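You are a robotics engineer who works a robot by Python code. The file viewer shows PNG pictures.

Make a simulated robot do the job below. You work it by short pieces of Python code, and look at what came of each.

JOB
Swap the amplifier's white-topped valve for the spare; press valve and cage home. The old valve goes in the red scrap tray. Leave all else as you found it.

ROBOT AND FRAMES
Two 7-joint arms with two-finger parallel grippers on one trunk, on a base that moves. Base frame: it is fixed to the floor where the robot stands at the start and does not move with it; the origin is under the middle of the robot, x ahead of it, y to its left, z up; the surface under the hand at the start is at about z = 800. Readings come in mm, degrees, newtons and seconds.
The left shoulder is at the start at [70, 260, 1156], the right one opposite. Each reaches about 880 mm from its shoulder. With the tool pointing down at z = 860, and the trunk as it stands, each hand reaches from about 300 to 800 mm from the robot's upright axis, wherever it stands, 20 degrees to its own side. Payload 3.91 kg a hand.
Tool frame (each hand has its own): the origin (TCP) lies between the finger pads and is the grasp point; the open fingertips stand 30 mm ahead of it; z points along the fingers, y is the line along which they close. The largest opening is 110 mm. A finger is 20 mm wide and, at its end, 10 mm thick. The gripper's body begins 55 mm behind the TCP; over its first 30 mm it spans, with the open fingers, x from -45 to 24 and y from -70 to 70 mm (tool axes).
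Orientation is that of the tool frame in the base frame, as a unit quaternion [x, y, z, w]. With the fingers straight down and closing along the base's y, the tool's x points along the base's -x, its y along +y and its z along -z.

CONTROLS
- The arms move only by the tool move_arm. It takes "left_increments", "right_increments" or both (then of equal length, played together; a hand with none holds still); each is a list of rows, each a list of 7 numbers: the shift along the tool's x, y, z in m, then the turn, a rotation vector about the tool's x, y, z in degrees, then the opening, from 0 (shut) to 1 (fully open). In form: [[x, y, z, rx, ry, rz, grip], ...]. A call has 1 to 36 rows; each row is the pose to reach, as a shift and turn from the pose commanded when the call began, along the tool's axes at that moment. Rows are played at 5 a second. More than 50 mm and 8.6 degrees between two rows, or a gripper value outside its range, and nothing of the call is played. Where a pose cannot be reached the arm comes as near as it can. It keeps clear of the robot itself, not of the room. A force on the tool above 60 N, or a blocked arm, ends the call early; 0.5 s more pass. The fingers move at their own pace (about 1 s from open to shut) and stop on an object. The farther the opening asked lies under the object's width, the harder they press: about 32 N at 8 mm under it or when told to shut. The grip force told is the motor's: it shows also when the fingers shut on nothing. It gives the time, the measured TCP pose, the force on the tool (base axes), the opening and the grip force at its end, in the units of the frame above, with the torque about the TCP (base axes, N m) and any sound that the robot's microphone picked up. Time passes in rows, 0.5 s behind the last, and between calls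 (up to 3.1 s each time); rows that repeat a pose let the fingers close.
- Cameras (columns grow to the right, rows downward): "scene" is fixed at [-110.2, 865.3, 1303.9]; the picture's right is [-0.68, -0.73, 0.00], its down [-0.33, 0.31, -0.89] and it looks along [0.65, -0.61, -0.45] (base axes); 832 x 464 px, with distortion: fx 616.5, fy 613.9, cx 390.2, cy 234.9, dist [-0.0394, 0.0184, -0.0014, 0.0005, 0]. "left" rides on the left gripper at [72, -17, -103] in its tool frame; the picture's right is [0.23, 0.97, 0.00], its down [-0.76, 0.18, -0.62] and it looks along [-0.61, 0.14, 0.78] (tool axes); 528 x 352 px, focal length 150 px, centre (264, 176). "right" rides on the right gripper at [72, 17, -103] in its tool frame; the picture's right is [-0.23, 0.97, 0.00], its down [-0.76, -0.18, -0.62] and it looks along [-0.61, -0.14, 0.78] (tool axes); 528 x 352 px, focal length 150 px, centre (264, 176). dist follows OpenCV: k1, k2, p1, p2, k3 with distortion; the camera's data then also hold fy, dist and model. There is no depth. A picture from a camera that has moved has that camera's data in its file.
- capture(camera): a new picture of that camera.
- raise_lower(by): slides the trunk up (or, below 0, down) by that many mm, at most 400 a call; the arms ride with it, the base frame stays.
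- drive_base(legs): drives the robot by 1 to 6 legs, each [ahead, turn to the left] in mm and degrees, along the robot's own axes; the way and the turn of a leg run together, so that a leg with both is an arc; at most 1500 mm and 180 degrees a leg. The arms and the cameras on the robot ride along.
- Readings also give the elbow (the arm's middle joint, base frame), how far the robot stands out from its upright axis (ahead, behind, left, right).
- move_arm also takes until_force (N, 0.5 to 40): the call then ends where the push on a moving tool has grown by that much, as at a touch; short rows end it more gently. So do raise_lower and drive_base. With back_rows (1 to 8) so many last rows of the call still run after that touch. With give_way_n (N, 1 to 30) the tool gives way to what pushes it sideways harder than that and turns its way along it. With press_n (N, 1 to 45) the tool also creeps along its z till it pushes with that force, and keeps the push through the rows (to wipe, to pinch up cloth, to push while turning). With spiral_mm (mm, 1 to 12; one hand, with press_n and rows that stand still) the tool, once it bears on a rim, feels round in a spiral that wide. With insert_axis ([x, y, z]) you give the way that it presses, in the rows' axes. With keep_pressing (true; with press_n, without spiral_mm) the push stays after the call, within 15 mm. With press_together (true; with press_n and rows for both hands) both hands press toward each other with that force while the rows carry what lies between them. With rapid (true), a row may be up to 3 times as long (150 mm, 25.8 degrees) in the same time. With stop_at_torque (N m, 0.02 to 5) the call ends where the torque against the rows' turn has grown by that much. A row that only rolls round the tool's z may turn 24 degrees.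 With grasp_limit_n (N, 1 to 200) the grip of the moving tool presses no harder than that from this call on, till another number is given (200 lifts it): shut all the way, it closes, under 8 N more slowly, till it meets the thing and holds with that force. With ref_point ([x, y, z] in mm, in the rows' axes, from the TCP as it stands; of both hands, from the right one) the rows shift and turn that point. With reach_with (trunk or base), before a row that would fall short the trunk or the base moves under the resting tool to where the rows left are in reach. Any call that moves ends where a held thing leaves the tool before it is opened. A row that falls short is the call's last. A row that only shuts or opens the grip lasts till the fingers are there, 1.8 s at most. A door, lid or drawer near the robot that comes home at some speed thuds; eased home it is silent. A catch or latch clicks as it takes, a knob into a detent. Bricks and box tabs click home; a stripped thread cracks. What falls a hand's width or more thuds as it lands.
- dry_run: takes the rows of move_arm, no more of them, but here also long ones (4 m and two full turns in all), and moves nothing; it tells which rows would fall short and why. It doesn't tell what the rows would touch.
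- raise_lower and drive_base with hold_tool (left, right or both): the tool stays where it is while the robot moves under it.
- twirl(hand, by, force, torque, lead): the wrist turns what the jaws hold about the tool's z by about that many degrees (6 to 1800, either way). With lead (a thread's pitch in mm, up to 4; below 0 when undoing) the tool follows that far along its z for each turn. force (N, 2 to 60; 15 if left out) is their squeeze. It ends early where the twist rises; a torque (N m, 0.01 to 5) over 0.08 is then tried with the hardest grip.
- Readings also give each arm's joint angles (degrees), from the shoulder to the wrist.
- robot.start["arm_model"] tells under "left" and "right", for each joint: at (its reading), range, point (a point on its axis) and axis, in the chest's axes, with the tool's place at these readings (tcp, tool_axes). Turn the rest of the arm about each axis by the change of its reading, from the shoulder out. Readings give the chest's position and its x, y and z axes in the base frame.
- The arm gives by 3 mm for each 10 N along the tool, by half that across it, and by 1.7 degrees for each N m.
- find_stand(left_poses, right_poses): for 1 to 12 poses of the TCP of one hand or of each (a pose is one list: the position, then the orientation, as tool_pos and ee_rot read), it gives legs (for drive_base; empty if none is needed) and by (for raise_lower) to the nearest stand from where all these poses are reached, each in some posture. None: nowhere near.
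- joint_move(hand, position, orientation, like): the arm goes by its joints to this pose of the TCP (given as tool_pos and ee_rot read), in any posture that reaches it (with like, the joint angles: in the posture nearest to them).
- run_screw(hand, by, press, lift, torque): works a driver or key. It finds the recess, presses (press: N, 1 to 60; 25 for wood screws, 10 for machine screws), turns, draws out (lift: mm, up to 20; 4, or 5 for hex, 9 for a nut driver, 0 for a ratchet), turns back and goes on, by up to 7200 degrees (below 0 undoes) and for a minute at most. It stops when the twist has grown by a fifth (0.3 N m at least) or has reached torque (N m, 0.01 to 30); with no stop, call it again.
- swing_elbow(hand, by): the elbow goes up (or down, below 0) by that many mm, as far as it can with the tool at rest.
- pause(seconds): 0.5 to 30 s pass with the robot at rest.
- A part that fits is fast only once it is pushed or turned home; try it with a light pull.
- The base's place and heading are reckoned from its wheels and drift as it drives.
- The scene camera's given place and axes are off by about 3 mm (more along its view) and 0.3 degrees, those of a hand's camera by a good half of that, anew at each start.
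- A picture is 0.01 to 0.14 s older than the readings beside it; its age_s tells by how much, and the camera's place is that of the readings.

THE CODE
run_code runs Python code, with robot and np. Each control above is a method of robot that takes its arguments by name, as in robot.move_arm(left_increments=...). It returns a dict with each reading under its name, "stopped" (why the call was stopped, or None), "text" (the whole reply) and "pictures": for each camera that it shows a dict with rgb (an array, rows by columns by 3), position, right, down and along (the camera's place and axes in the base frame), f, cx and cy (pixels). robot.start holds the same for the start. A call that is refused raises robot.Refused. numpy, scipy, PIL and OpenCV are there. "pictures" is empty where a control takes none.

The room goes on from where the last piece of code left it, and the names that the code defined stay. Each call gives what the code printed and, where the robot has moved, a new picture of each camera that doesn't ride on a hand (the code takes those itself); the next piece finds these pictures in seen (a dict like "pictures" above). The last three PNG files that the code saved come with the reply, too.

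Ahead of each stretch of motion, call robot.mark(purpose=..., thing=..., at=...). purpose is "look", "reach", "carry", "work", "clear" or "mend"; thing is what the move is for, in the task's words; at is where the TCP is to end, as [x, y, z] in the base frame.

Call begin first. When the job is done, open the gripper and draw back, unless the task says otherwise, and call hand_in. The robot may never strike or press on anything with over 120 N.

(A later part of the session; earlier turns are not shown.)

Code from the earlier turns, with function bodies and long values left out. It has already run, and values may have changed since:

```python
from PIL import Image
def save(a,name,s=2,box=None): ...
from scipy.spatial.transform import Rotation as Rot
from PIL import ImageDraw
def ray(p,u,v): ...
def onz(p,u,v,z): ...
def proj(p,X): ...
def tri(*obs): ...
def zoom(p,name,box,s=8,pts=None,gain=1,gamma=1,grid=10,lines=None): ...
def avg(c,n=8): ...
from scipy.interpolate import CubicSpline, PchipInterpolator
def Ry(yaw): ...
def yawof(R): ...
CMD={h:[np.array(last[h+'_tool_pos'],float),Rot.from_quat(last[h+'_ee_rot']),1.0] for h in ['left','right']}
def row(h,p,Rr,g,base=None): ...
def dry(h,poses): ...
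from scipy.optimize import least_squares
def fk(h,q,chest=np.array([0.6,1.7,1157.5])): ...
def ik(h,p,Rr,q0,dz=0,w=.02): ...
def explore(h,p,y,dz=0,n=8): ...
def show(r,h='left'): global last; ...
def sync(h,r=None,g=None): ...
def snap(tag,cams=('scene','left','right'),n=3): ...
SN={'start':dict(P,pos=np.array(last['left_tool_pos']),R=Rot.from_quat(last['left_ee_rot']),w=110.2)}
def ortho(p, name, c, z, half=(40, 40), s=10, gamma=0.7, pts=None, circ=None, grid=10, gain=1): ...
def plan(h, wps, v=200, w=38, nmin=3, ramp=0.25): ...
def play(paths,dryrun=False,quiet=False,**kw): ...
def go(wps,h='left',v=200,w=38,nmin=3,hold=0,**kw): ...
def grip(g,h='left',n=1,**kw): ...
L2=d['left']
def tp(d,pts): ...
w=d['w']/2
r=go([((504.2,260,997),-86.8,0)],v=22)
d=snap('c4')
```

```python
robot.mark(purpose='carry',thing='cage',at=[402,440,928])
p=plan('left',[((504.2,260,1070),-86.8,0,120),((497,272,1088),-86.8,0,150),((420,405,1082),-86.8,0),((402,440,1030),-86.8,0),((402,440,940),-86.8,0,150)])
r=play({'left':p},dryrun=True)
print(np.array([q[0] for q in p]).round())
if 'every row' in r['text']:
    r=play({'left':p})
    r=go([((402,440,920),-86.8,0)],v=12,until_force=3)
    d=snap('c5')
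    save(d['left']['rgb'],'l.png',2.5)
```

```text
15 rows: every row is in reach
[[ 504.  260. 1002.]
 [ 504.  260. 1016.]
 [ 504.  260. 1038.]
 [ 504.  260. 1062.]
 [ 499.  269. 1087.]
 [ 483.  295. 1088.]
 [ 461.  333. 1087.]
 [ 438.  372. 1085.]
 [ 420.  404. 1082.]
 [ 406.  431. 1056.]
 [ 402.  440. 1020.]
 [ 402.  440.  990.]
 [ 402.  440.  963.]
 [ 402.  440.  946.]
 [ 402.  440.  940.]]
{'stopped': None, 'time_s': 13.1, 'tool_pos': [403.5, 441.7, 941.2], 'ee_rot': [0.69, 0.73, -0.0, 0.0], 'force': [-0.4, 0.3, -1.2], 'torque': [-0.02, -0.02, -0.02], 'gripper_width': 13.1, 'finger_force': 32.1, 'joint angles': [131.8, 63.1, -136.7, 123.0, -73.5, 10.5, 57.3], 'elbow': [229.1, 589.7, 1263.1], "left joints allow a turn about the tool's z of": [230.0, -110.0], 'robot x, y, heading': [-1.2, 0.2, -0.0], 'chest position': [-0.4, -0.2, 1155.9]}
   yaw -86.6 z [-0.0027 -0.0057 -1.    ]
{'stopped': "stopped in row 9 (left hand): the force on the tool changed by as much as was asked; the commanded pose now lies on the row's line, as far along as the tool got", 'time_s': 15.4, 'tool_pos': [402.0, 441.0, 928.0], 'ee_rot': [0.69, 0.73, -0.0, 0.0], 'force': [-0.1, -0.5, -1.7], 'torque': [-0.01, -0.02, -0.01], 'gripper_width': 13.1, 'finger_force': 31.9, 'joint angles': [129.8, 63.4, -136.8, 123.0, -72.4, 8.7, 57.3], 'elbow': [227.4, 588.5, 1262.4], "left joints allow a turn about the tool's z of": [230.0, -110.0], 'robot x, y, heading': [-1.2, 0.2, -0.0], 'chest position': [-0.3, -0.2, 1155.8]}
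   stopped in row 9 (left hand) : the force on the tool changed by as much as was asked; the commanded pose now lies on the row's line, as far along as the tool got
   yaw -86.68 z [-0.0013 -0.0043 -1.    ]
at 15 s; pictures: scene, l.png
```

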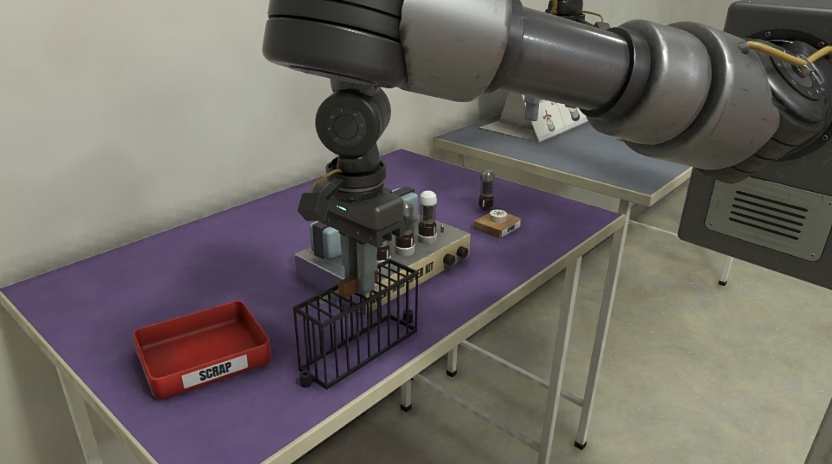

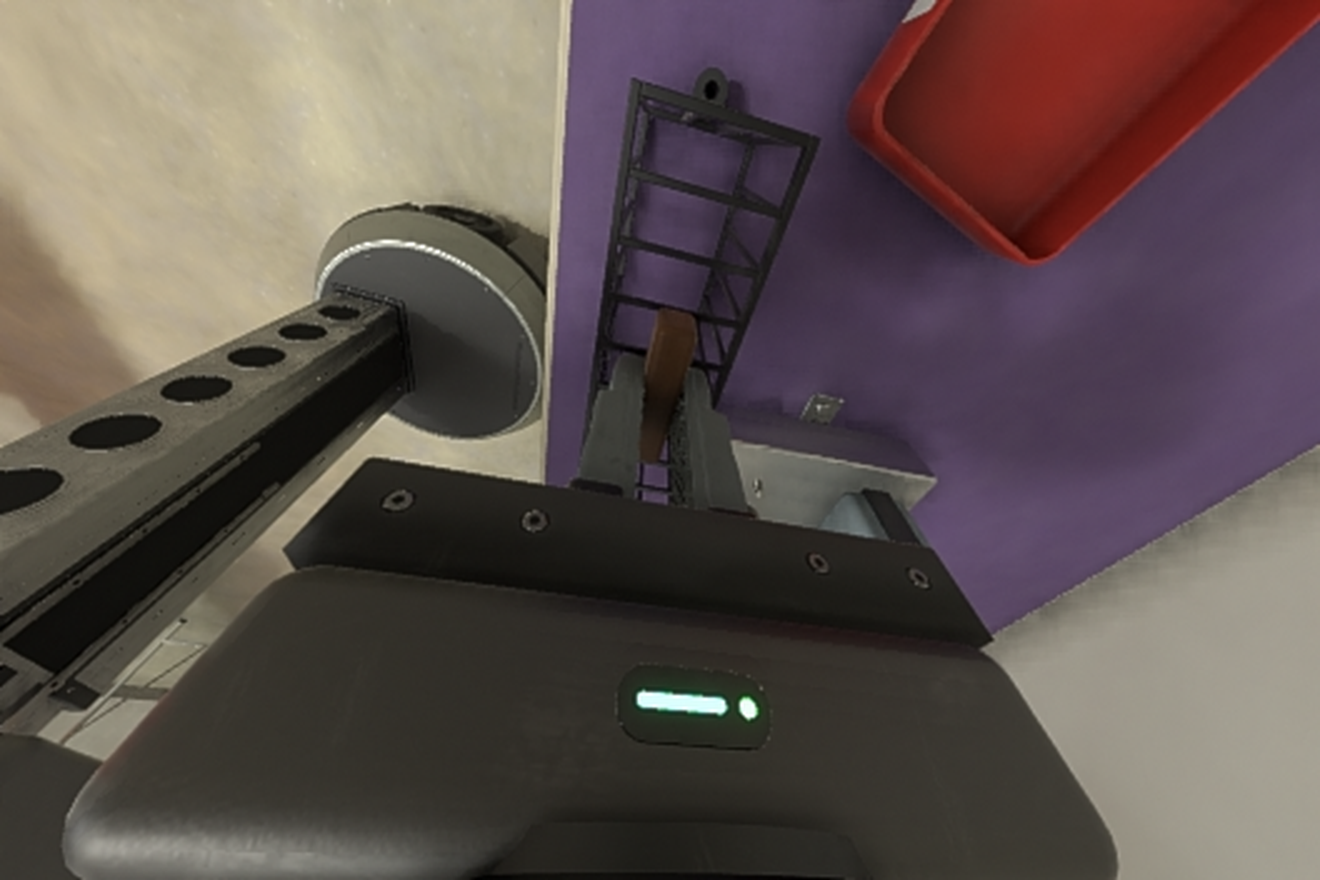

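```python
CMD['left']=[np.array([402,440,928.]),Ry(-86.8),0]
def play(paths,dryrun=False,**kw):
    n=max(len(p) for p in paths.values())
    paths={h:p+[p[-1]]*(n-len(p)) for h,p in paths.items()}
    assert n<=36,n
    args={h+'_increments':[row(h,*q) for q in p] for h,p in paths.items()}
    if dryrun:
        r=robot.dry_run(**args);print(n,'rows:',r['text']);return r
    r=robot.move_arm(**args,**kw)
    for h,p in paths.items():
        a=CMD[h][0];b=np.array(p[-1][0],float)
        CMD[h]=[b,p[-1][1],p[-1][2]]
        show(r,h)
        if r['stopped']:
            if "row's line" in r['stopped'] and np.linalg.norm(b-a)>0:
                u=(b-a)/np.linalg.norm(b-a);CMD[h][0]=a+u*((np.array(r[h+'_tool_pos'])-a)@u)
            else: sync(h,r)
    return r
d=SN['c5']
zoom(d['scene'],'s.png',(390,180,460,260),14,gamma=.6)
zoom(d['right'],'r.png',(365,60,528,150),8,gamma=.6)
```

```text
at 15 s; pictures: s.png, r.png
```

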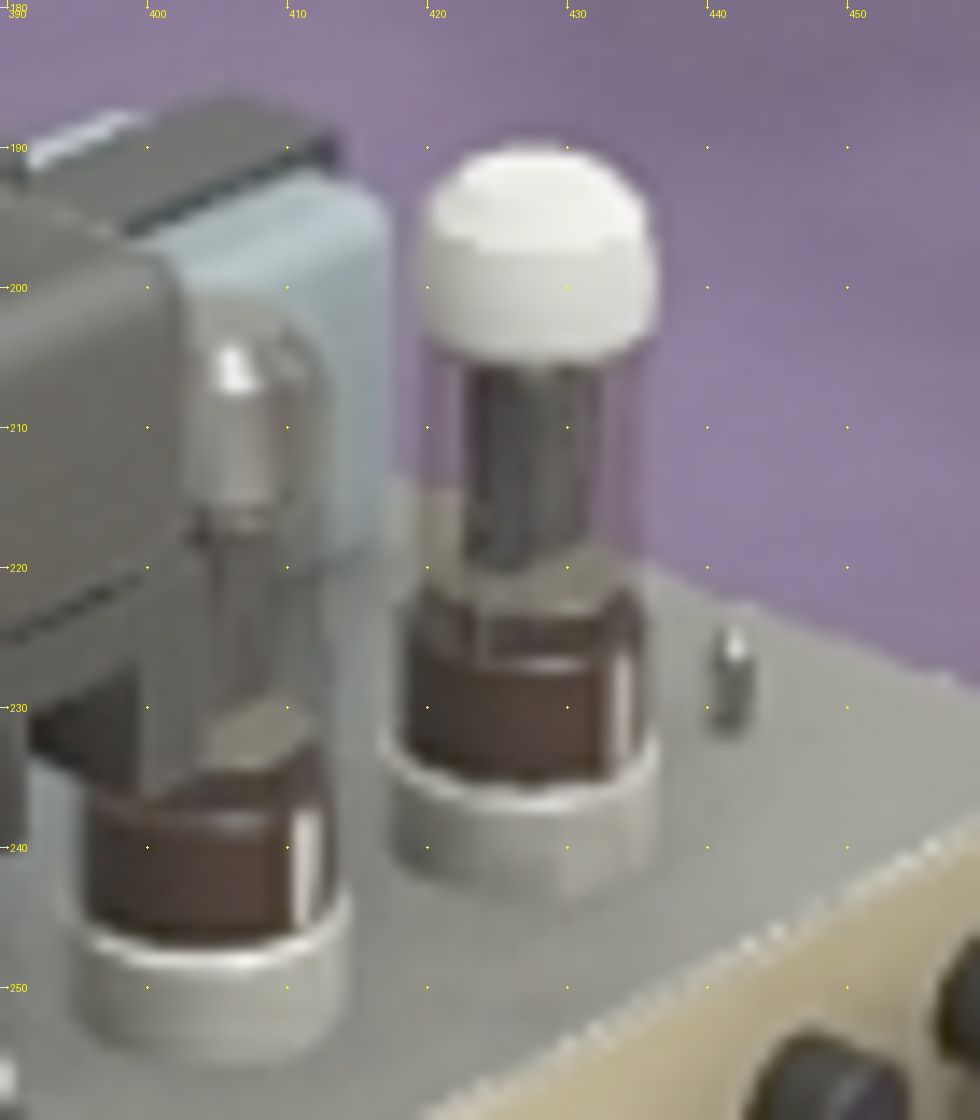

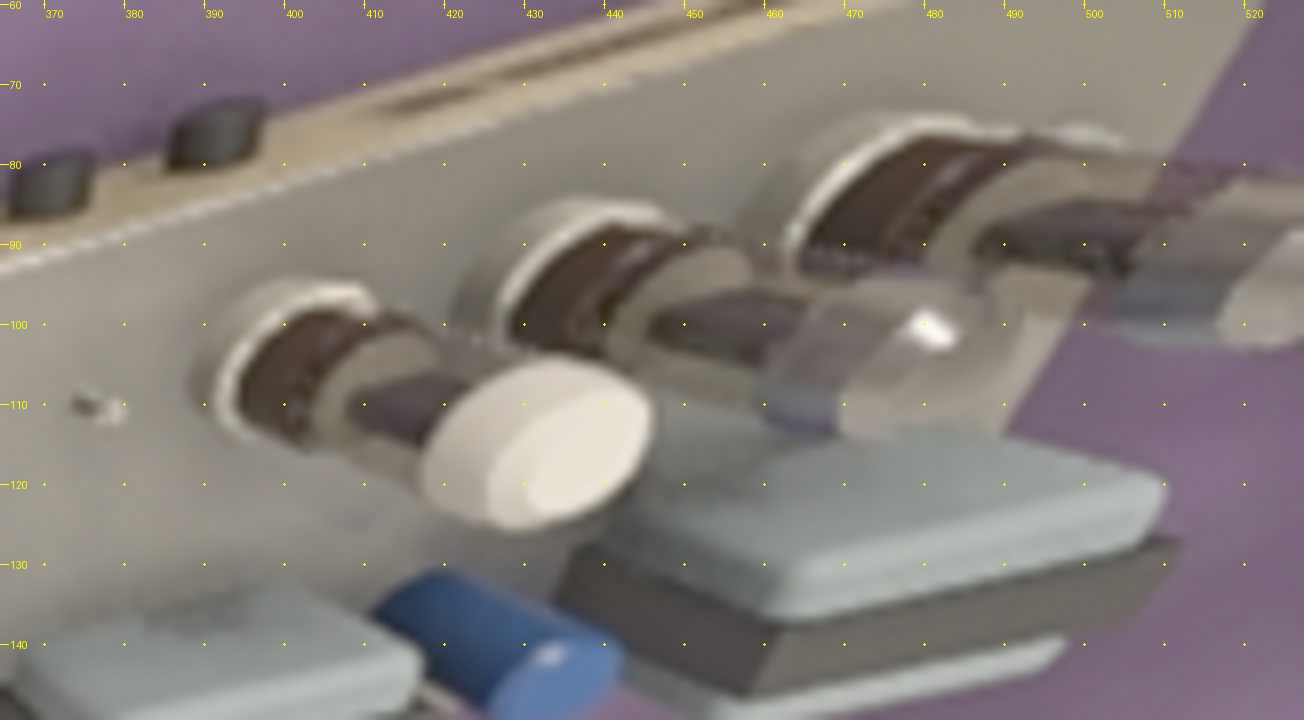

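```python
robot.mark(purpose='clear',thing='cage',at=[402,440,965])
r=grip(.38)
d=snap('c6')
robot.mark(purpose='reach',thing='white-topped valve',at=[507,209,975])
p=plan('left',[((402,440,965),-86.8,.38,110),((425,400,1002),-80,.38),((497,228,1002),-39,.38),((507,208.6,975),-35,.38,120)])
r=play({'left':p},dryrun=True)
if 'every row' in r['text']:
    r=play({'left':p})
    d=snap('v1')
    save(d['left']['rgb'],'l.png',2.5)
    zoom(d['left'],'z.png',(220,80,320,190),10,gamma=.7)
```

```text
{'stopped': None, 'time_s': 16.1, 'tool_pos': [402.1, 441.2, 927.9], 'ee_rot': [0.69, 0.73, -0.0, 0.0], 'force': [-0.3, 0.4, 0.1], 'mean force': [0.15, 0.03, -0.16], 'torque': [-0.02, -0.03, 0.0], 'gripper_width': 42.5, 'finger_force': 0.0, 'joint angles': [129.7, 63.4, -136.8, 123.0, -72.4, 8.7, 57.2], 'elbow': [227.4, 588.5, 1262.4], "left joints allow a turn about the tool's z of": [230.0, -110.0], 'robot x, y, heading': [-1.2, 0.2, -0.0], 'chest position': [-0.3, -0.2, 1155.9]}
   right_mean force : [-0.15, -0.01, 0.06]
   yaw -86.68 z [-0.0013 -0.0043 -1.    ]
13 rows: every row is in reach
Traceback (most recent call last):
  File "code14", line 9, in <module>
    r=play({'left':p})
  File "code13", line 10, in play
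    r=robot.move_arm(**args,**kw)
Refused: row 8 steps farther than a row can; nothing moved
at 16 s; pictures: scene
```

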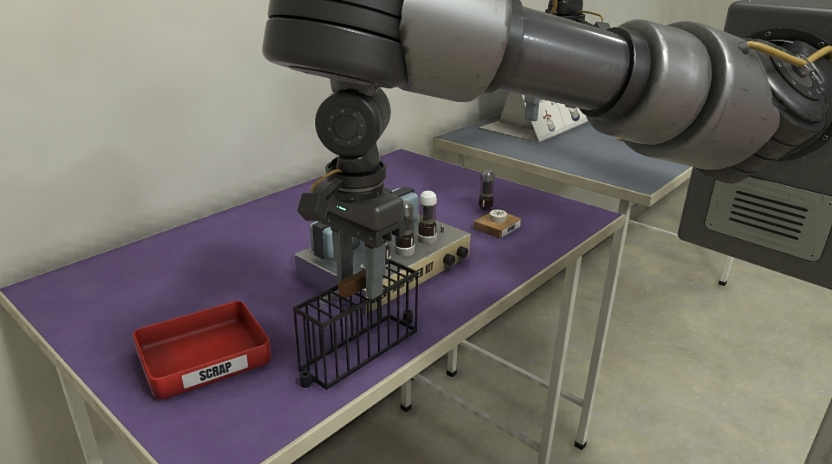

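```python
_plan=plan
def plan(h,wps,v=200,w=38,nmin=3,ramp=.25):
    while True:
        p=_plan(h,wps,v,w,nmin,ramp); q=[tuple(CMD[h])]+p
        if all(np.linalg.norm(b[0]-a[0])<48 and np.degrees((b[1]*a[1].inv()).magnitude())<8.3 for a,b in zip(q,q[1:])): return p
        nmin=len(p)+1
p=plan('left',[((402,440,965),-86.8,.38,110),((425,400,1002),-80,.38),((497,228,1002),-39,.38),((507,208.6,975),-35,.38,120)])
r=play({'left':p})
d=snap('v1')
save(d['left']['rgb'],'l.png',2.5)
zoom(d['left'],'z.png',(220,80,320,190),10,gamma=.7)
```

```text
{'stopped': None, 'time_s': 19.4, 'tool_pos': [507.2, 207.6, 973.6], 'ee_rot': [0.3, 0.95, 0.0, -0.0], 'force': [0.3, -0.2, 0.1], 'torque': [0.02, 0.01, 0.01], 'gripper_width': 42.5, 'finger_force': 0.1, 'joint angles': [119.0, 26.2, -119.4, 108.7, -67.0, 19.6, 134.7], 'elbow': [386.3, 402.7, 1312.5], "left joints allow a turn about the tool's z of": [310.0, -40.0], 'robot x, y, heading': [-1.2, 0.2, -0.0], 'chest position': [-0.3, -0.3, 1155.8]}
   yaw -34.91 z [-1.9e-03  6.0e-04 -1.0e+00]
at 19 s; pictures: scene, l.png, z.png
```

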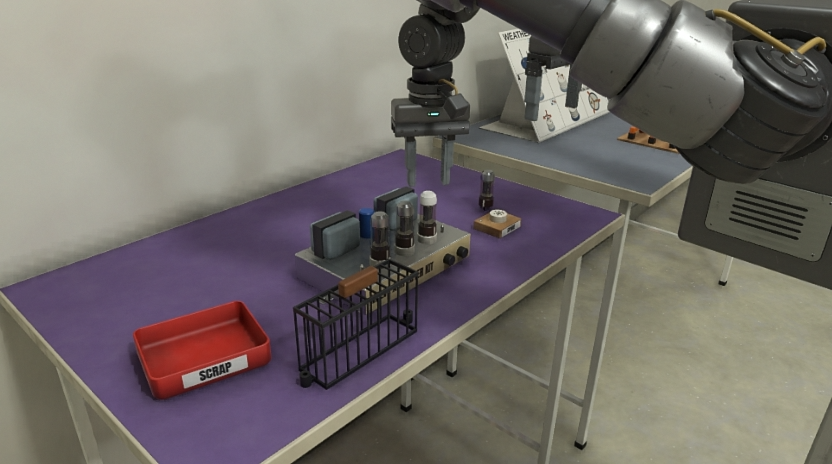

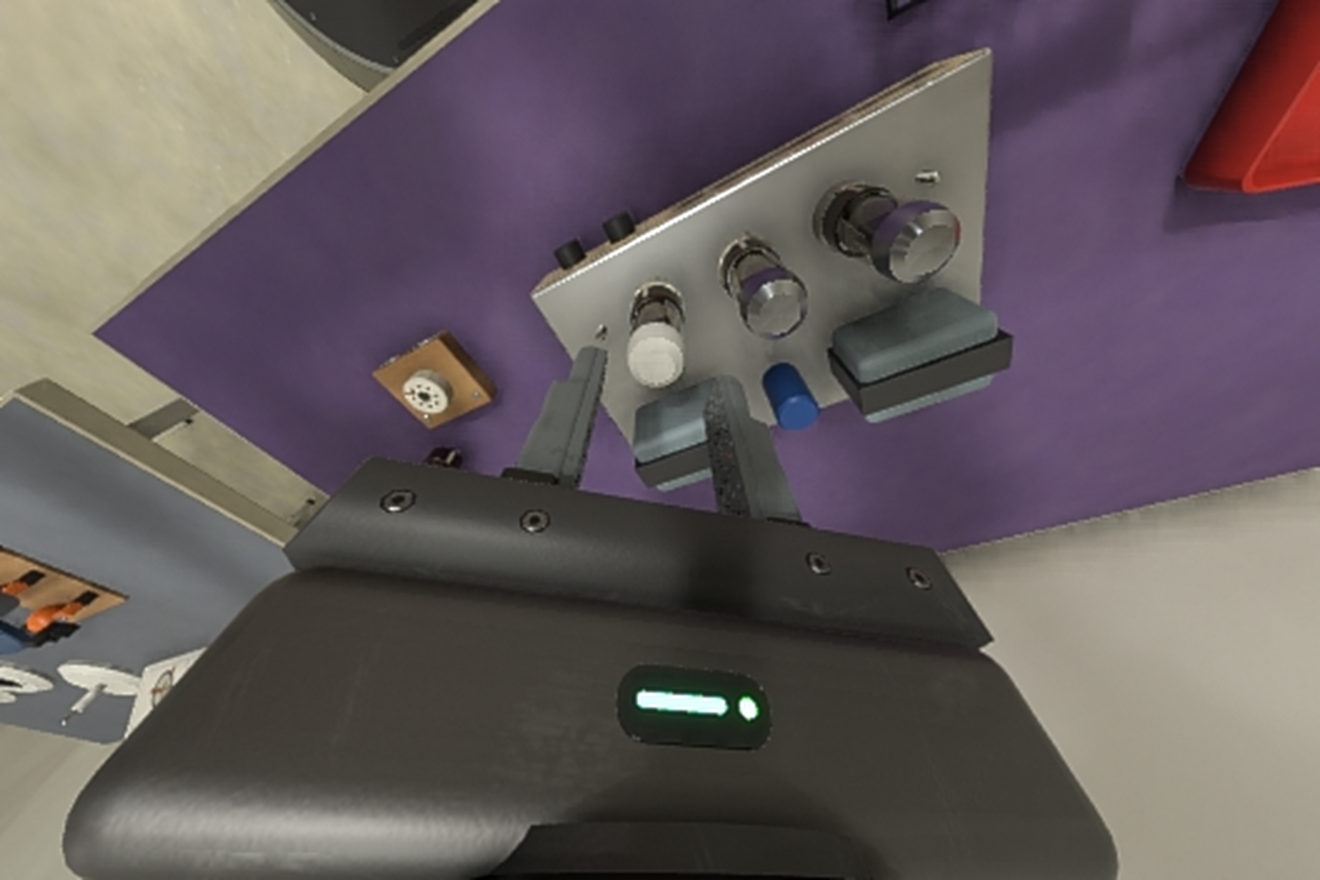

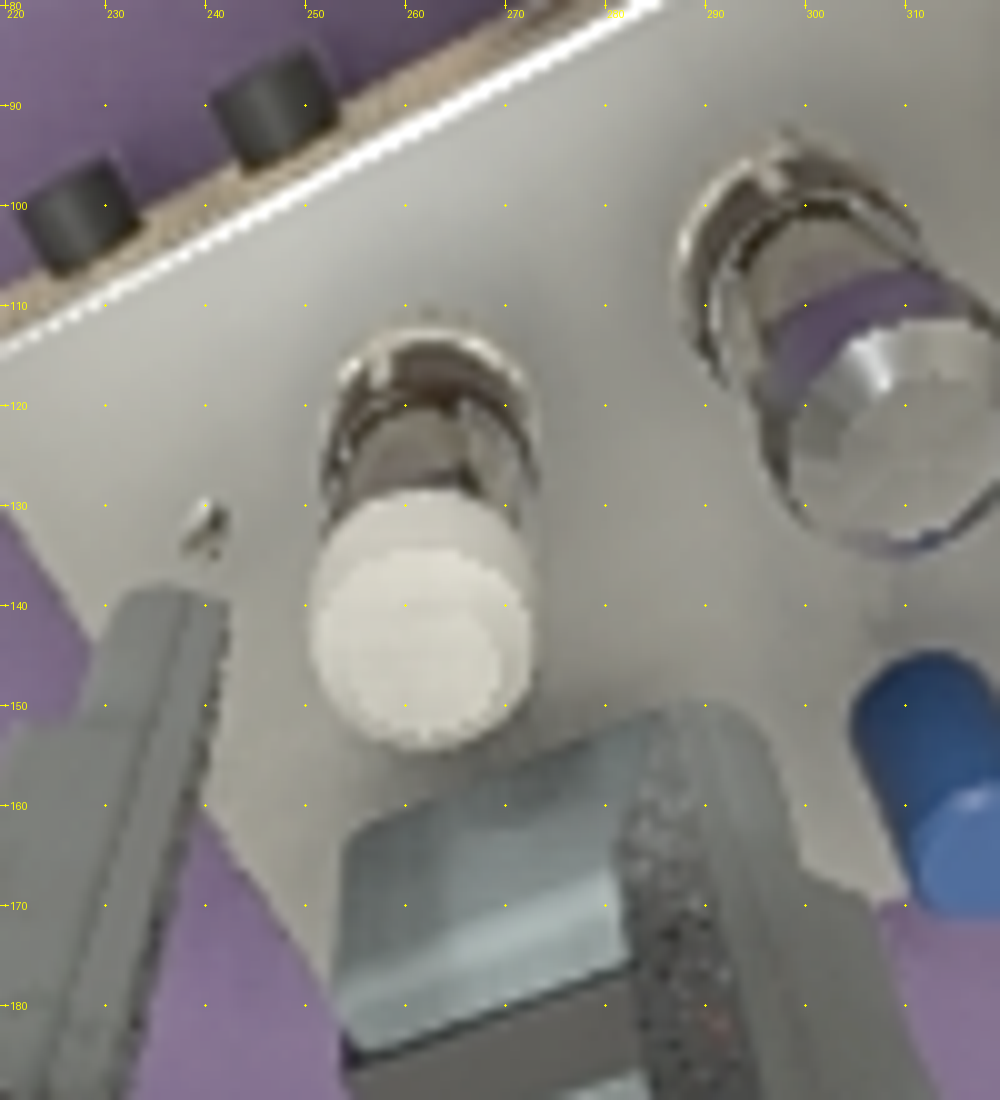

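```python
def circ(c,z,r,n=48):
    a=np.linspace(0,2*np.pi,n+1);return np.stack([c[0]+r*np.cos(a),c[1]+r*np.sin(a),np.full(n+1,z)],1)
def vmodel(c,zb,az=None,sock=True):
    Ls=[circ(c,zb,14),circ(c,zb+17,14),circ(c,zb+57,13.3),circ(c,zb+74,8)]
    if sock: Ls.append(circ(c,zb,16))
    if az is not None:
        u=14.3*np.array([np.cos(np.radians(az)),np.sin(np.radians(az))]);Ls.append([(*(np.array(c[:2])+u),zb+1),(*(np.array(c[:2])+u),zb+16)])
    return Ls
d=SN['v1']
M=vmodel((507,208.6),854,183)
zoom(d['left'],'z.png',(240,105,285,160),18,gamma=.7,lines=M)
zoom(d['scene'],'s.png',(400,170,460,250),13,gamma=.7,lines=M,pts=tp(d,[(10,21.2,30),(10,-21.2,30),(10,31.2,30),(10,-31.2,30)]))
zoom(d['right'],'r.png',(380,85,460,135),13,gamma=.7,lines=M)
print(tri((d['left'],262,146.5),(d['scene'],427.5,192.3),(d['right'],438,116.3)))
print('transformer',tri((d['left'],256,178),(d['scene'],416,194),(d['right'],379,152)))
```

```text
(array([507.5, 207.2, 927.6]), [2.1, 1.8, 1.5])
transformer (array([576.5, 165.4, 890. ]), [2.0, 2.2, 2.7])
at 19 s; pictures: z.png, s.png, r.png
```

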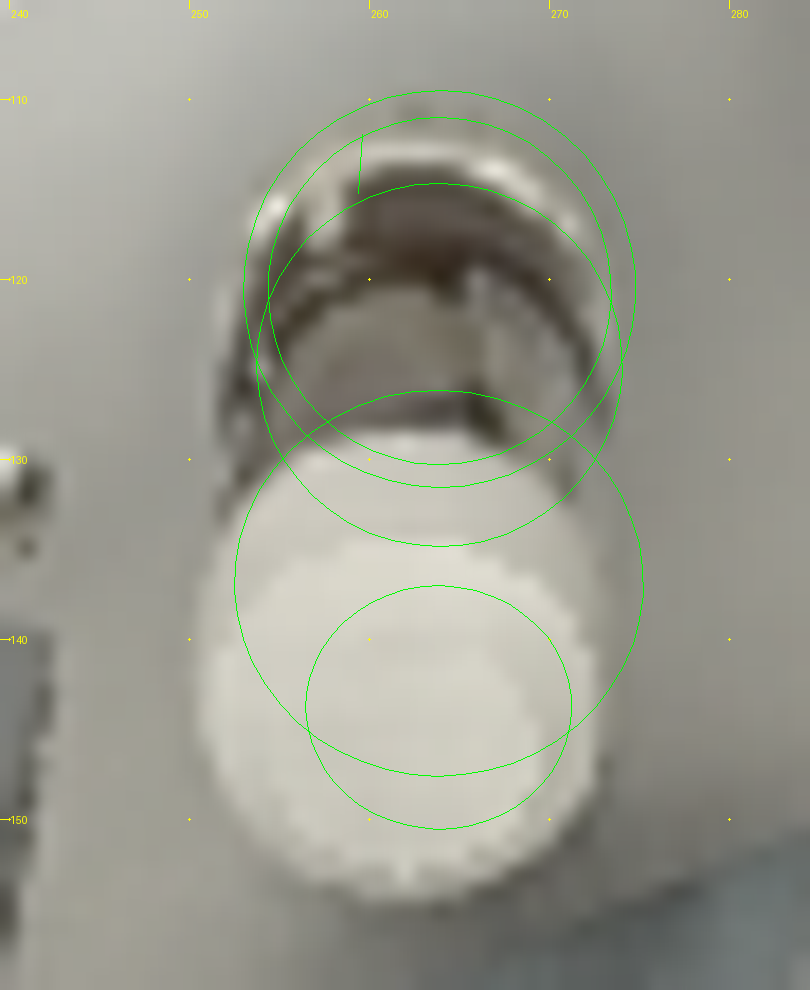

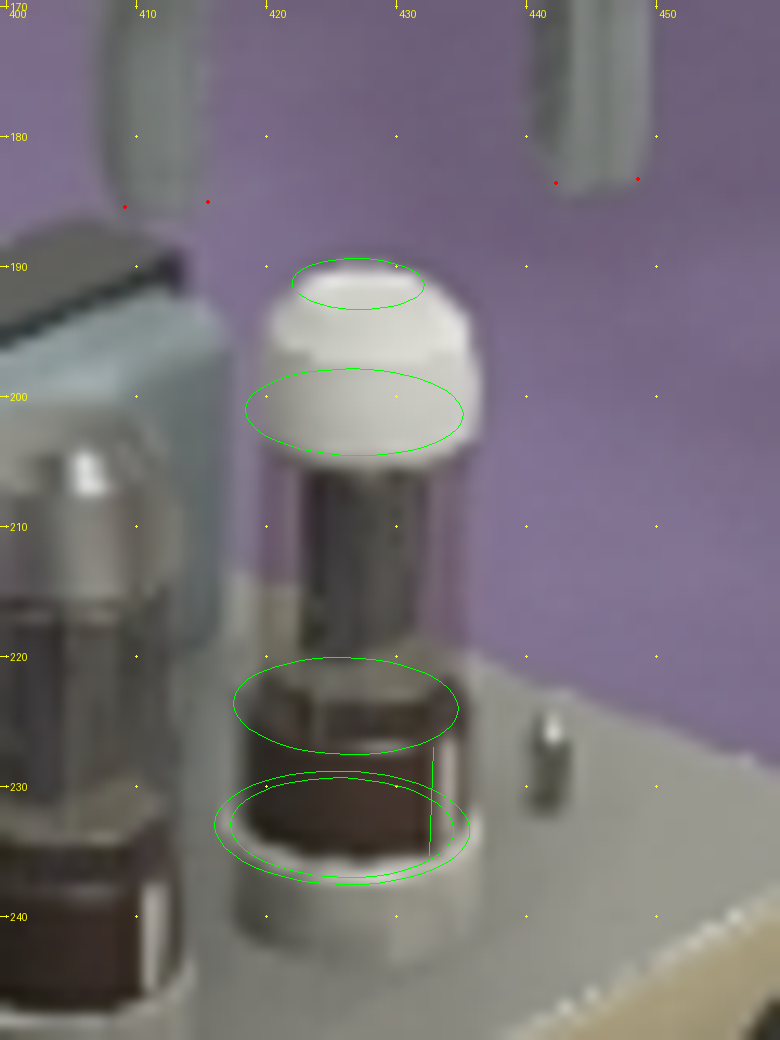

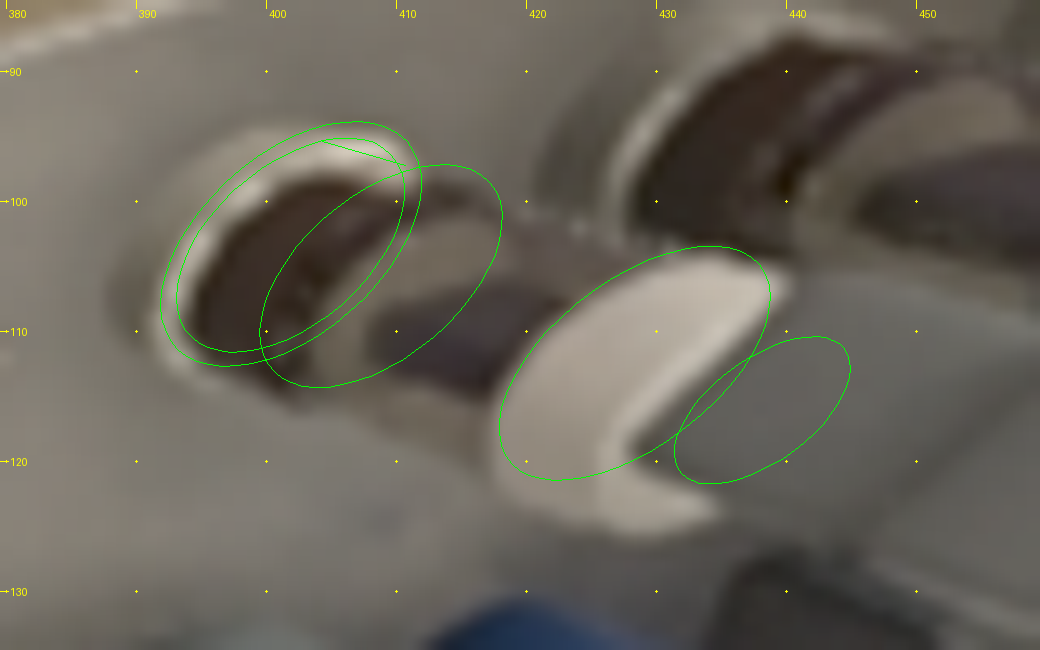

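```python
F={'sock':(512,11.8,827),'ampFR':(476,136.7,841),'ampFL':(461,382,841),'ampBL':(598,390,841),'brk':(529,394,800),'postL':(499,354,854),'blkFR':(485,-25,813),'blue':(577,276,898)}
views=[('start','left'),('c1','left'),('c3','left'),('c5','left'),('v1','left'),('c5','right'),('v1','scene')]
def sheet(F,views,name,hw=8,s=10):
    W=(2*hw+1)*s
    im=Image.new('RGB',(W*len(F),W*len(views)))
    for j,(t,c) in enumerate(views):
        p=SN[t][c]
        for i,(k,X) in enumerate(F.items()):
            u,v=np.round(proj(p,np.array(X,float))).astype(int)
            if not(0<=u<p['rgb'].shape[1] and 0<=v<p['rgb'].shape[0]): continue
            a=Image.fromarray(((p['rgb']/255.)**.7*255).astype(np.uint8)).crop((u-hw,v-hw,u+hw+1,v+hw+1)).resize((W,W),Image.BICUBIC)
            dd=ImageDraw.Draw(a);dd.text((2,2),f'{t}{c[0]} {k} {u},{v}',fill='yellow');dd.ellipse([W/2-1,W/2-1,W/2+1,W/2+1],fill='red');dd.rectangle([0,0,W,W],outline='black')
            im.paste(a,(i*W,j*W))
    im.save(name)
sheet(F,views,'a.png')
```

```text
at 19 s; pictures: a.png
```

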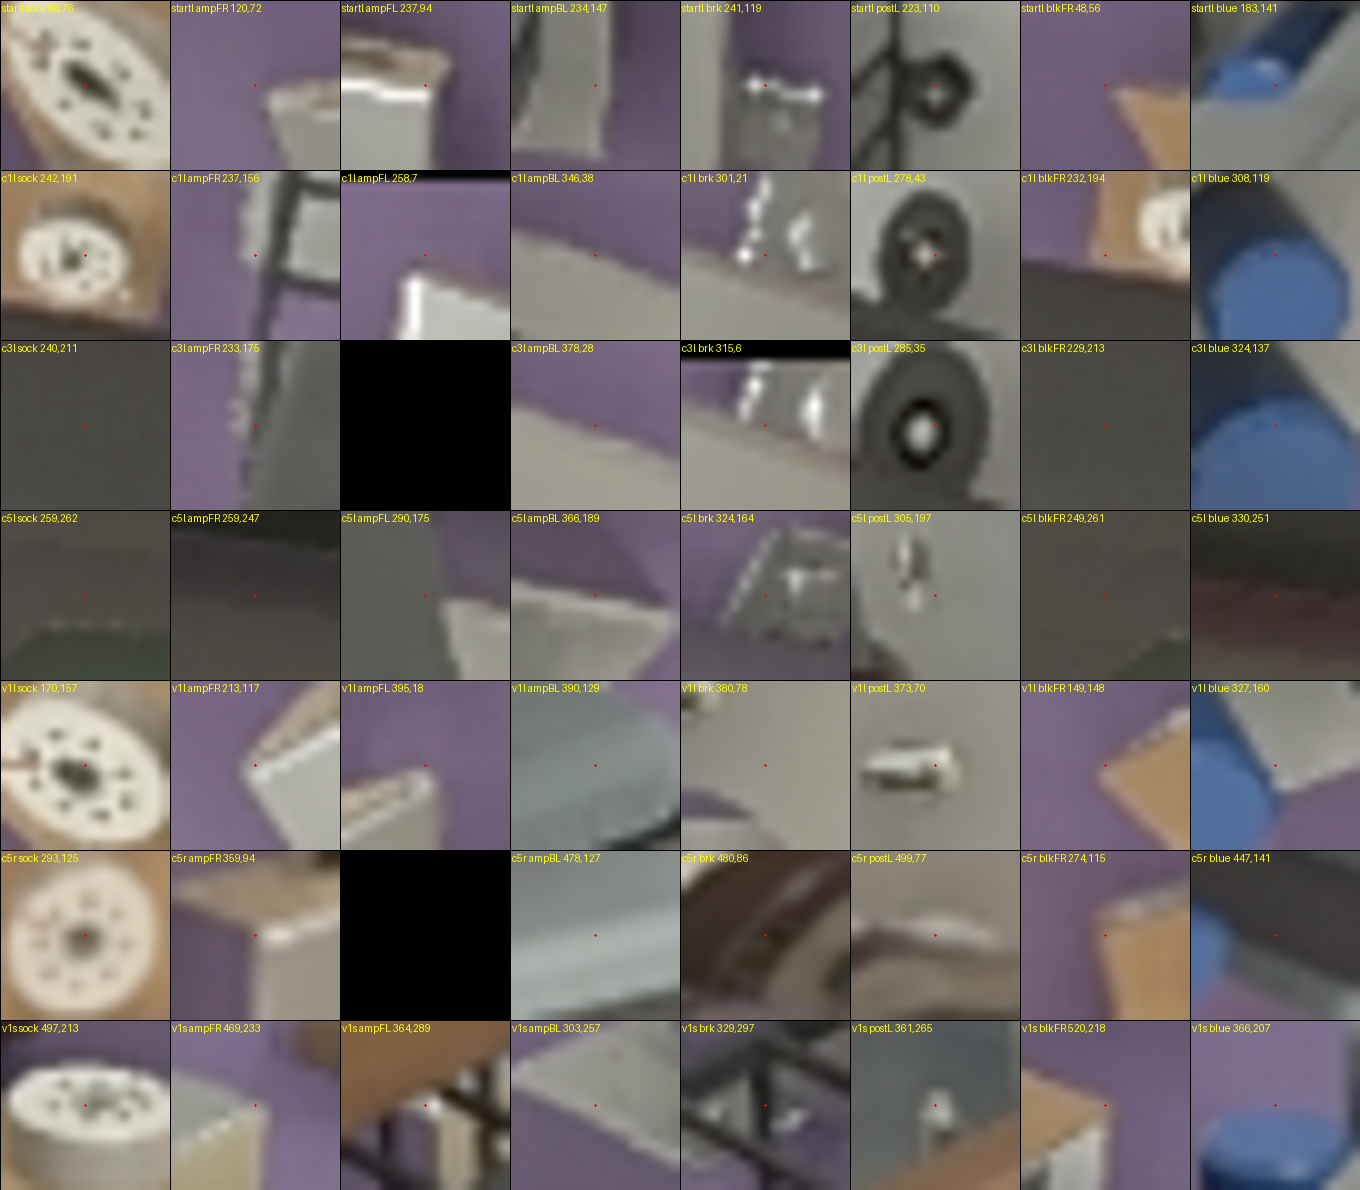

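```python
OBS={'sock':[('start','left',68.4,75.7),('c1','left',240.6,191.3),('v1','left',169.3,158.0),('c5','right',292.9,125.6),('v1','scene',498,212.7)],
'ampFR':[('start','left',121,73.3),('c1','left',235.6,156.8),('v1','left',212.1,117.8),('c5','right',359.3,94),('v1','scene',470.3,233.3)],
'ampFL':[('start','left',237.8,94.6),('c1','left',256.2,8.8),('c5','left',291.5,175.6),('v1','left',395.7,18.8),('v1','scene',365.2,289.3)],
'ampBL':[('start','left',235,154.2),('c5','left',374.3,191.3),('c1','left',356.7,42.3),('c3','left',393,34.7),('v1','scene',294.5,254)],
'postL':[('start','left',222.9,110.8),('c1','left',276.9,42.9),('c3','left',283.6,35.6),('c5','left',302.9,197.6),('v1','left',374.6,70.3),('v1','scene',361.3,264.5)],
'blkFR':[('start','left',48.8,56.6),('v1','left',148.3,149.2),('c5','right',273.3,113.6),('v1','scene',520.6,218)],
'blue':[('start','left',180.3,140.4),('c1','left',308.5,124),('c5','right',434,144.5),('v1','left',319,164.5),('v1','scene',366,210)]}
def corr(p,e):
    A=np.stack([p['right'],p['down'],p['along']],1);q=dict(p)
    q['position']=p['position']+A@e[:3];B=A@Rot.from_rotvec(e[3:],degrees=True).as_matrix()
    q['right'],q['down'],q['along']=B.T;return q
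def BA():
    ks=list(OBS);cs=['left','right','scene']
    def f(x,pr=False):
        E=dict(zip(cs,x[:18].reshape(3,6)));X=dict(zip(ks,x[18:].reshape(-1,3)));res=[]
        for k in ks:
            for t,c,u,v in OBS[k]:
                e=proj(corr(SN[t][c],E[c]),X[k])-[u,v];res+=list(e/.45)
                if pr and np.abs(e).max()>.7: print(k,t,c,e.round(1))
        res+=list(E['left']/[1.7,1.7,2,.3,.3,.3])+list(E['right']/[1.7,1.7,2,.3,.3,.3])+list(E['scene']/[3,3,5,.3,.3,.3])
        return np.array(res)
    s=least_squares(f,np.r_[np.zeros(18),np.ravel([F[k] for k in ks])],loss='soft_l1');f(s.x,True)
    E=dict(zip(cs,s.x[:18].reshape(3,6)));X=dict(zip(ks,s.x[18:].reshape(-1,3)))
    for k,v in {**E,**X}.items(): print(k,v.round(2))
    return E,X
E,XF=BA()
def C(t,c): return corr(SN[t][c],E[c])
print(tri((C('v1','left'),262,146.5),(C('v1','scene'),427.5,192.3),(C('c5','right'),438,116.3)))
M=vmodel((507.5,208.2),854,183)
zoom(C('v1','left'),'z.png',(225,105,300,170),14,gamma=.7,lines=M,pts=tp(d,[(10,21.2,30),(10,-21.2,30),(10,31.2,30),(10,-31.2,30),(-10,21.2,30)]))
zoom(C('v1','scene'),'s.png',(400,170,460,250),13,gamma=.7,lines=M,pts=tp(d,[(10,21.2,30),(10,-21.2,30),(10,31.2,30),(10,-31.2,30)]))
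```

```text
ampFR v1 scene [-0.7 -0.1]
ampFL c1 left [ 0.8 -0.3]
ampFL c5 left [-3.5  0.2]
postL c5 left [1.3 0.7]
blkFR c5 right [0.2 1.1]
blue start left [1.5 2.5]
blue c1 left [-0.2  0.8]
left [ 0.71 -1.57 -2.27  0.09  0.02 -0.14]
right [ 0.11 -0.61 -0.28  0.06  0.16 -0.11]
scene [-1.02  0.01 -1.    0.05  0.04  0.09]
sock [509.73  12.72 829.69]
ampFR [474.2  136.8  842.17]
ampFL [458.72 382.96 842.74]
ampBL [616.06 393.66 841.89]
postL [496.93 356.21 856.98]
blkFR [483.58 -23.99 815.22]
blue [585.52 268.01 888.53]
(array([505.9, 208.4, 928.4]), [1.4, 0.9, 0.9])
at 19 s; pictures: z.png, s.png
```

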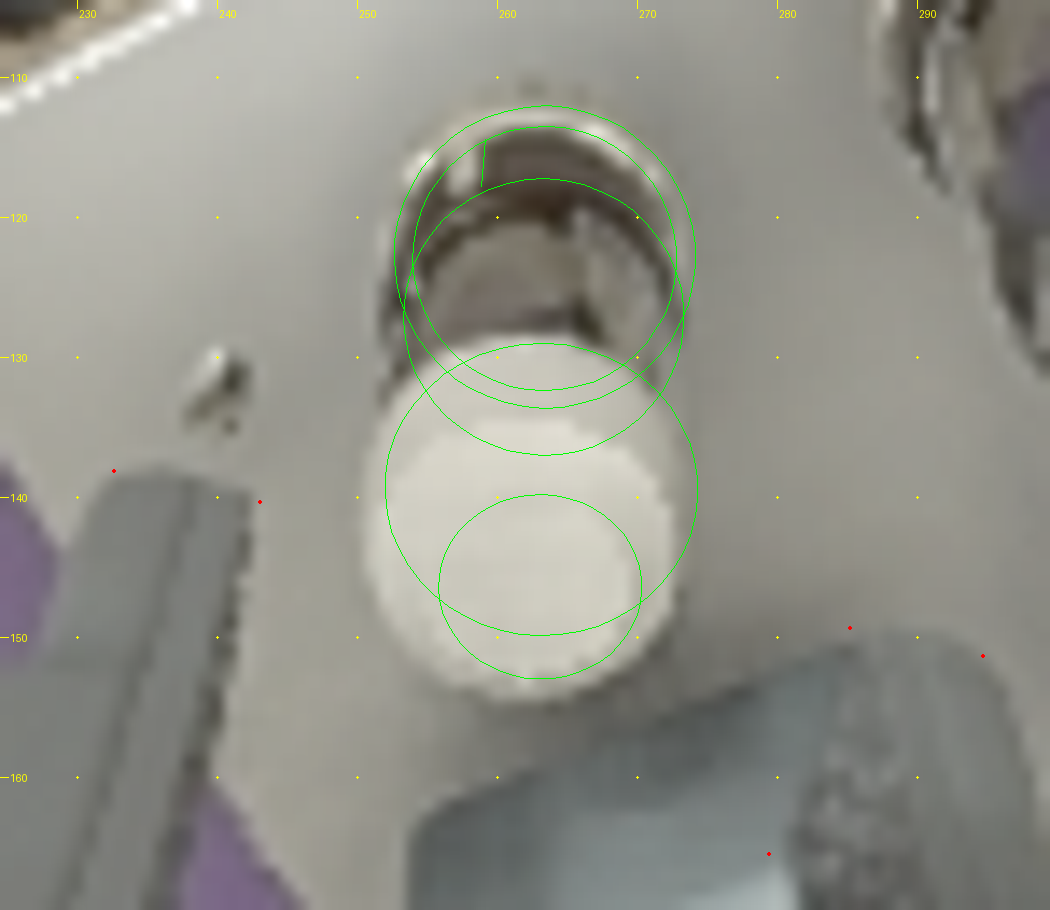

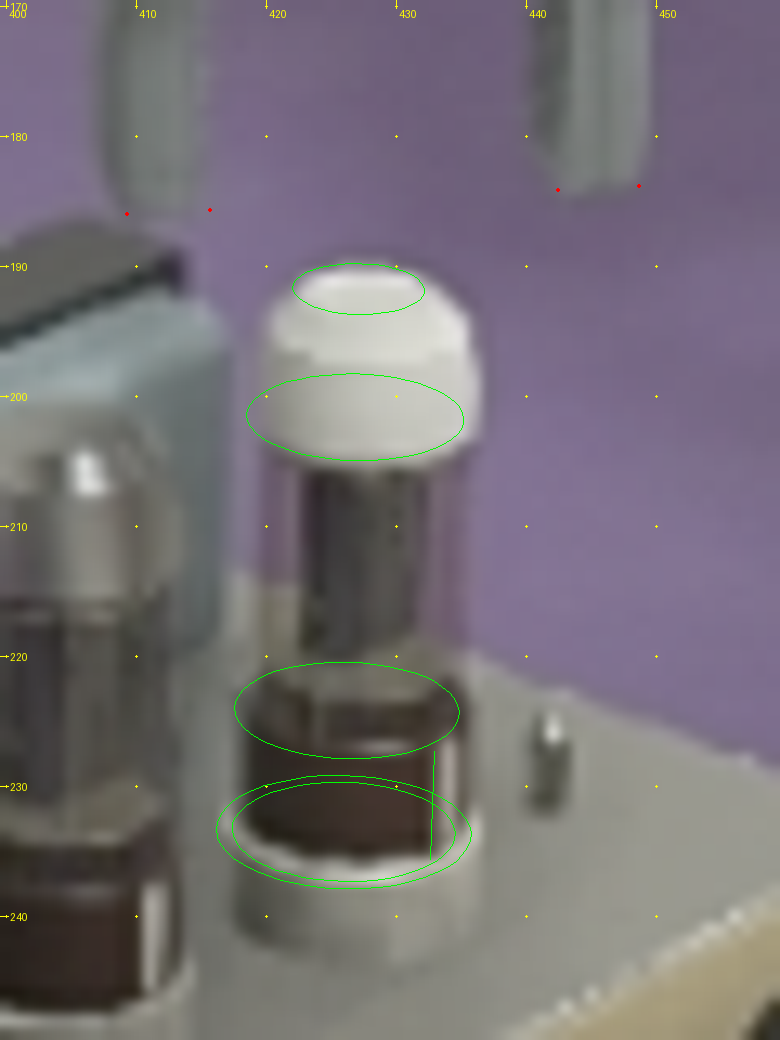

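```python
robot.mark(purpose='reach',thing='white-topped valve',at=[506.4,207.6,891])
r=go([((506.4,207.6,891),-35,.36)],v=80)
d=snap('v2')
M=vmodel((506.4,207.4),856,183)
zoom(C('v2','left'),'z.png',(215,110,315,230),9,gamma=.7,lines=M)
zoom(C('v2','scene'),'s.png',(390,160,470,250),11,gamma=.7,lines=M)
zoom(C('v2','right'),'r.png',(380,80,460,135),13,gamma=.7,lines=M)
```

```text
{'stopped': None, 'time_s': 21.5, 'tool_pos': [507.6, 207.1, 889.8], 'ee_rot': [0.3, 0.95, -0.0, -0.0], 'force': [0.0, -0.1, -0.5], 'torque': [0.01, 0.03, 0.03], 'gripper_width': 39.6, 'finger_force': 0.1, 'joint angles': [109.3, 25.3, -122.3, 107.5, -62.4, 9.9, 134.6], 'elbow': [408.7, 400.0, 1258.9], "left joints allow a turn about the tool's z of": [310.0, -40.0], 'robot x, y, heading': [-1.2, 0.2, -0.0], 'chest position': [-0.3, -0.4, 1156.1]}
   yaw -35.17 z [-0.0031 -0.0032 -1.    ]
at 22 s; pictures: scene, z.png, s.png, r.png
```

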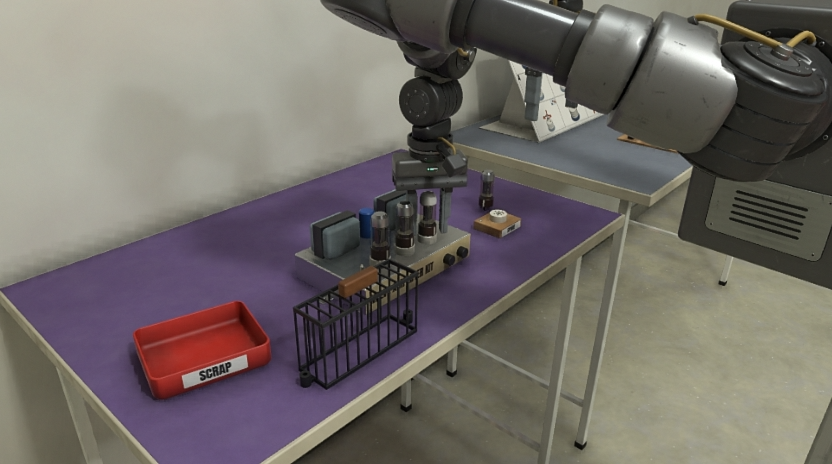

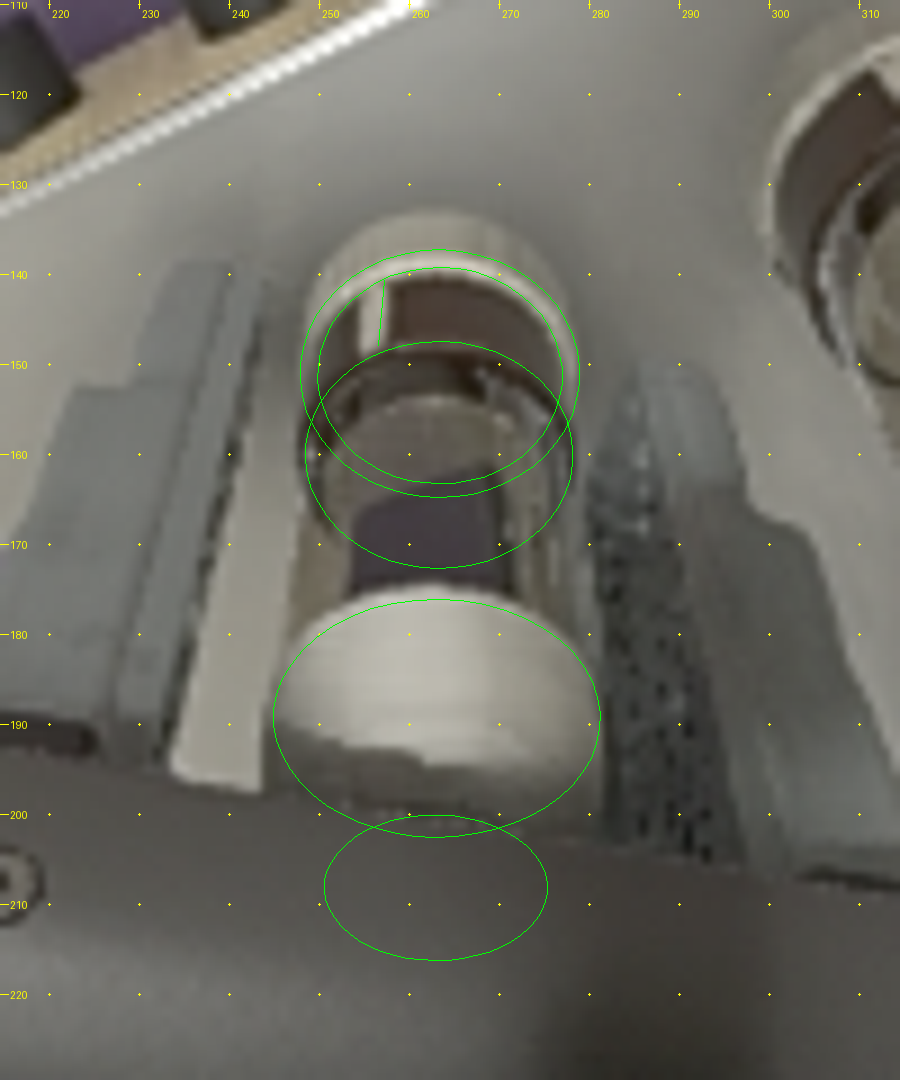

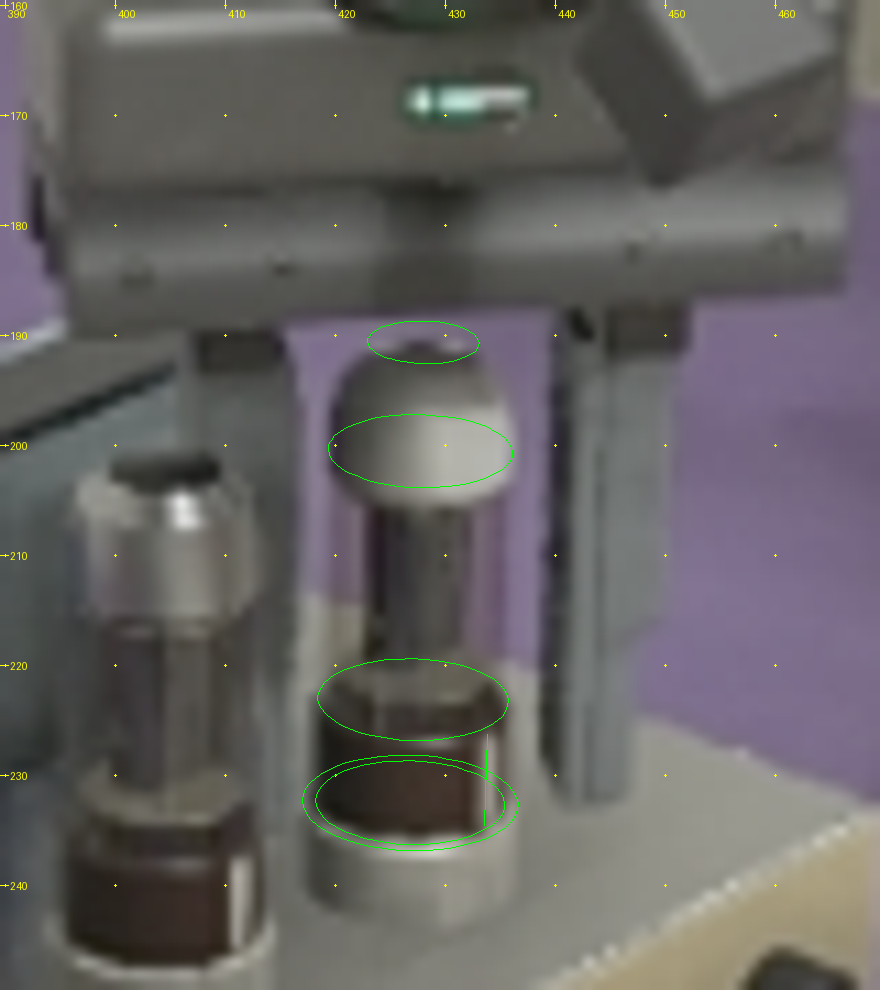

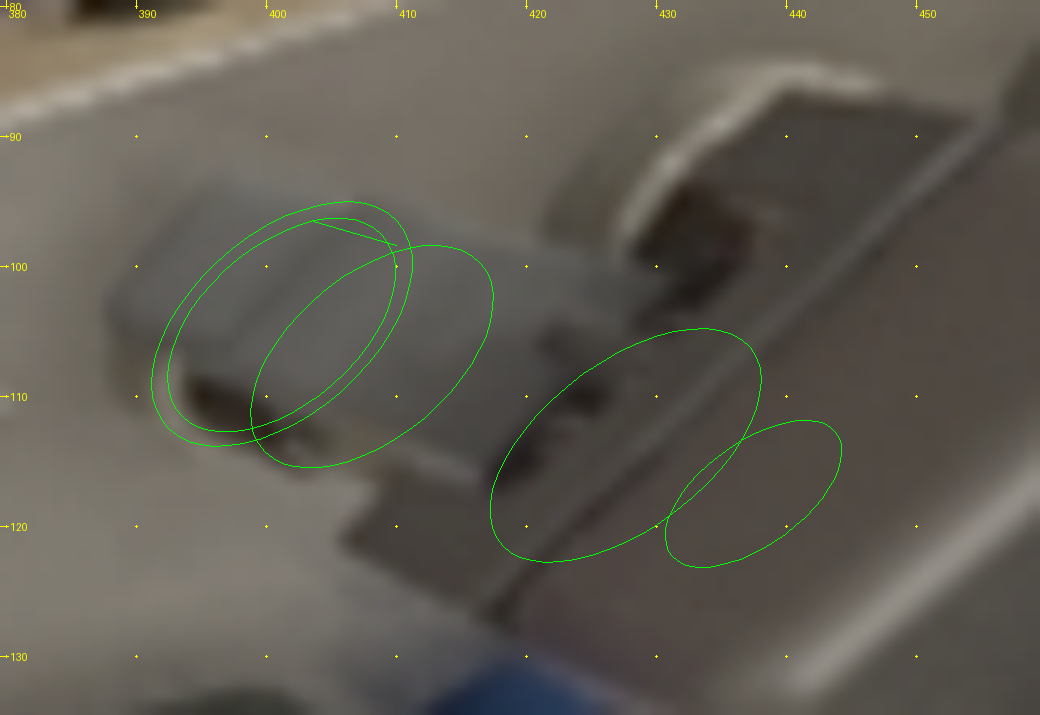

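```python
r=play({'left':[(np.array([505.4,207.5,891]),Ry(-35),0)]*2})
d=snap('v3',n=6)
zoom(C('v3','left'),'z.png',(215,110,315,230),9,gamma=.7)
```

```text
{'stopped': None, 'time_s': 22.2, 'tool_pos': [505.5, 208.9, 889.3], 'ee_rot': [0.3, 0.95, -0.0, -0.0], 'force': [1.3, 1.1, -0.1], 'torque': [0.02, -0.05, -0.06], 'gripper_width': 28.3, 'finger_force': 31.8, 'joint angles': [109.3, 25.4, -122.2, 107.8, -62.5, 9.8, 134.6], 'elbow': [409.3, 398.3, 1256.4], "left joints allow a turn about the tool's z of": [310.0, -40.0], 'robot x, y, heading': [-1.2, 0.2, -0.0], 'chest position': [-0.1, -0.2, 1156.1]}
   yaw -35.17 z [-0.0025 -0.0013 -1.    ]
at 22 s; pictures: scene, z.png
```

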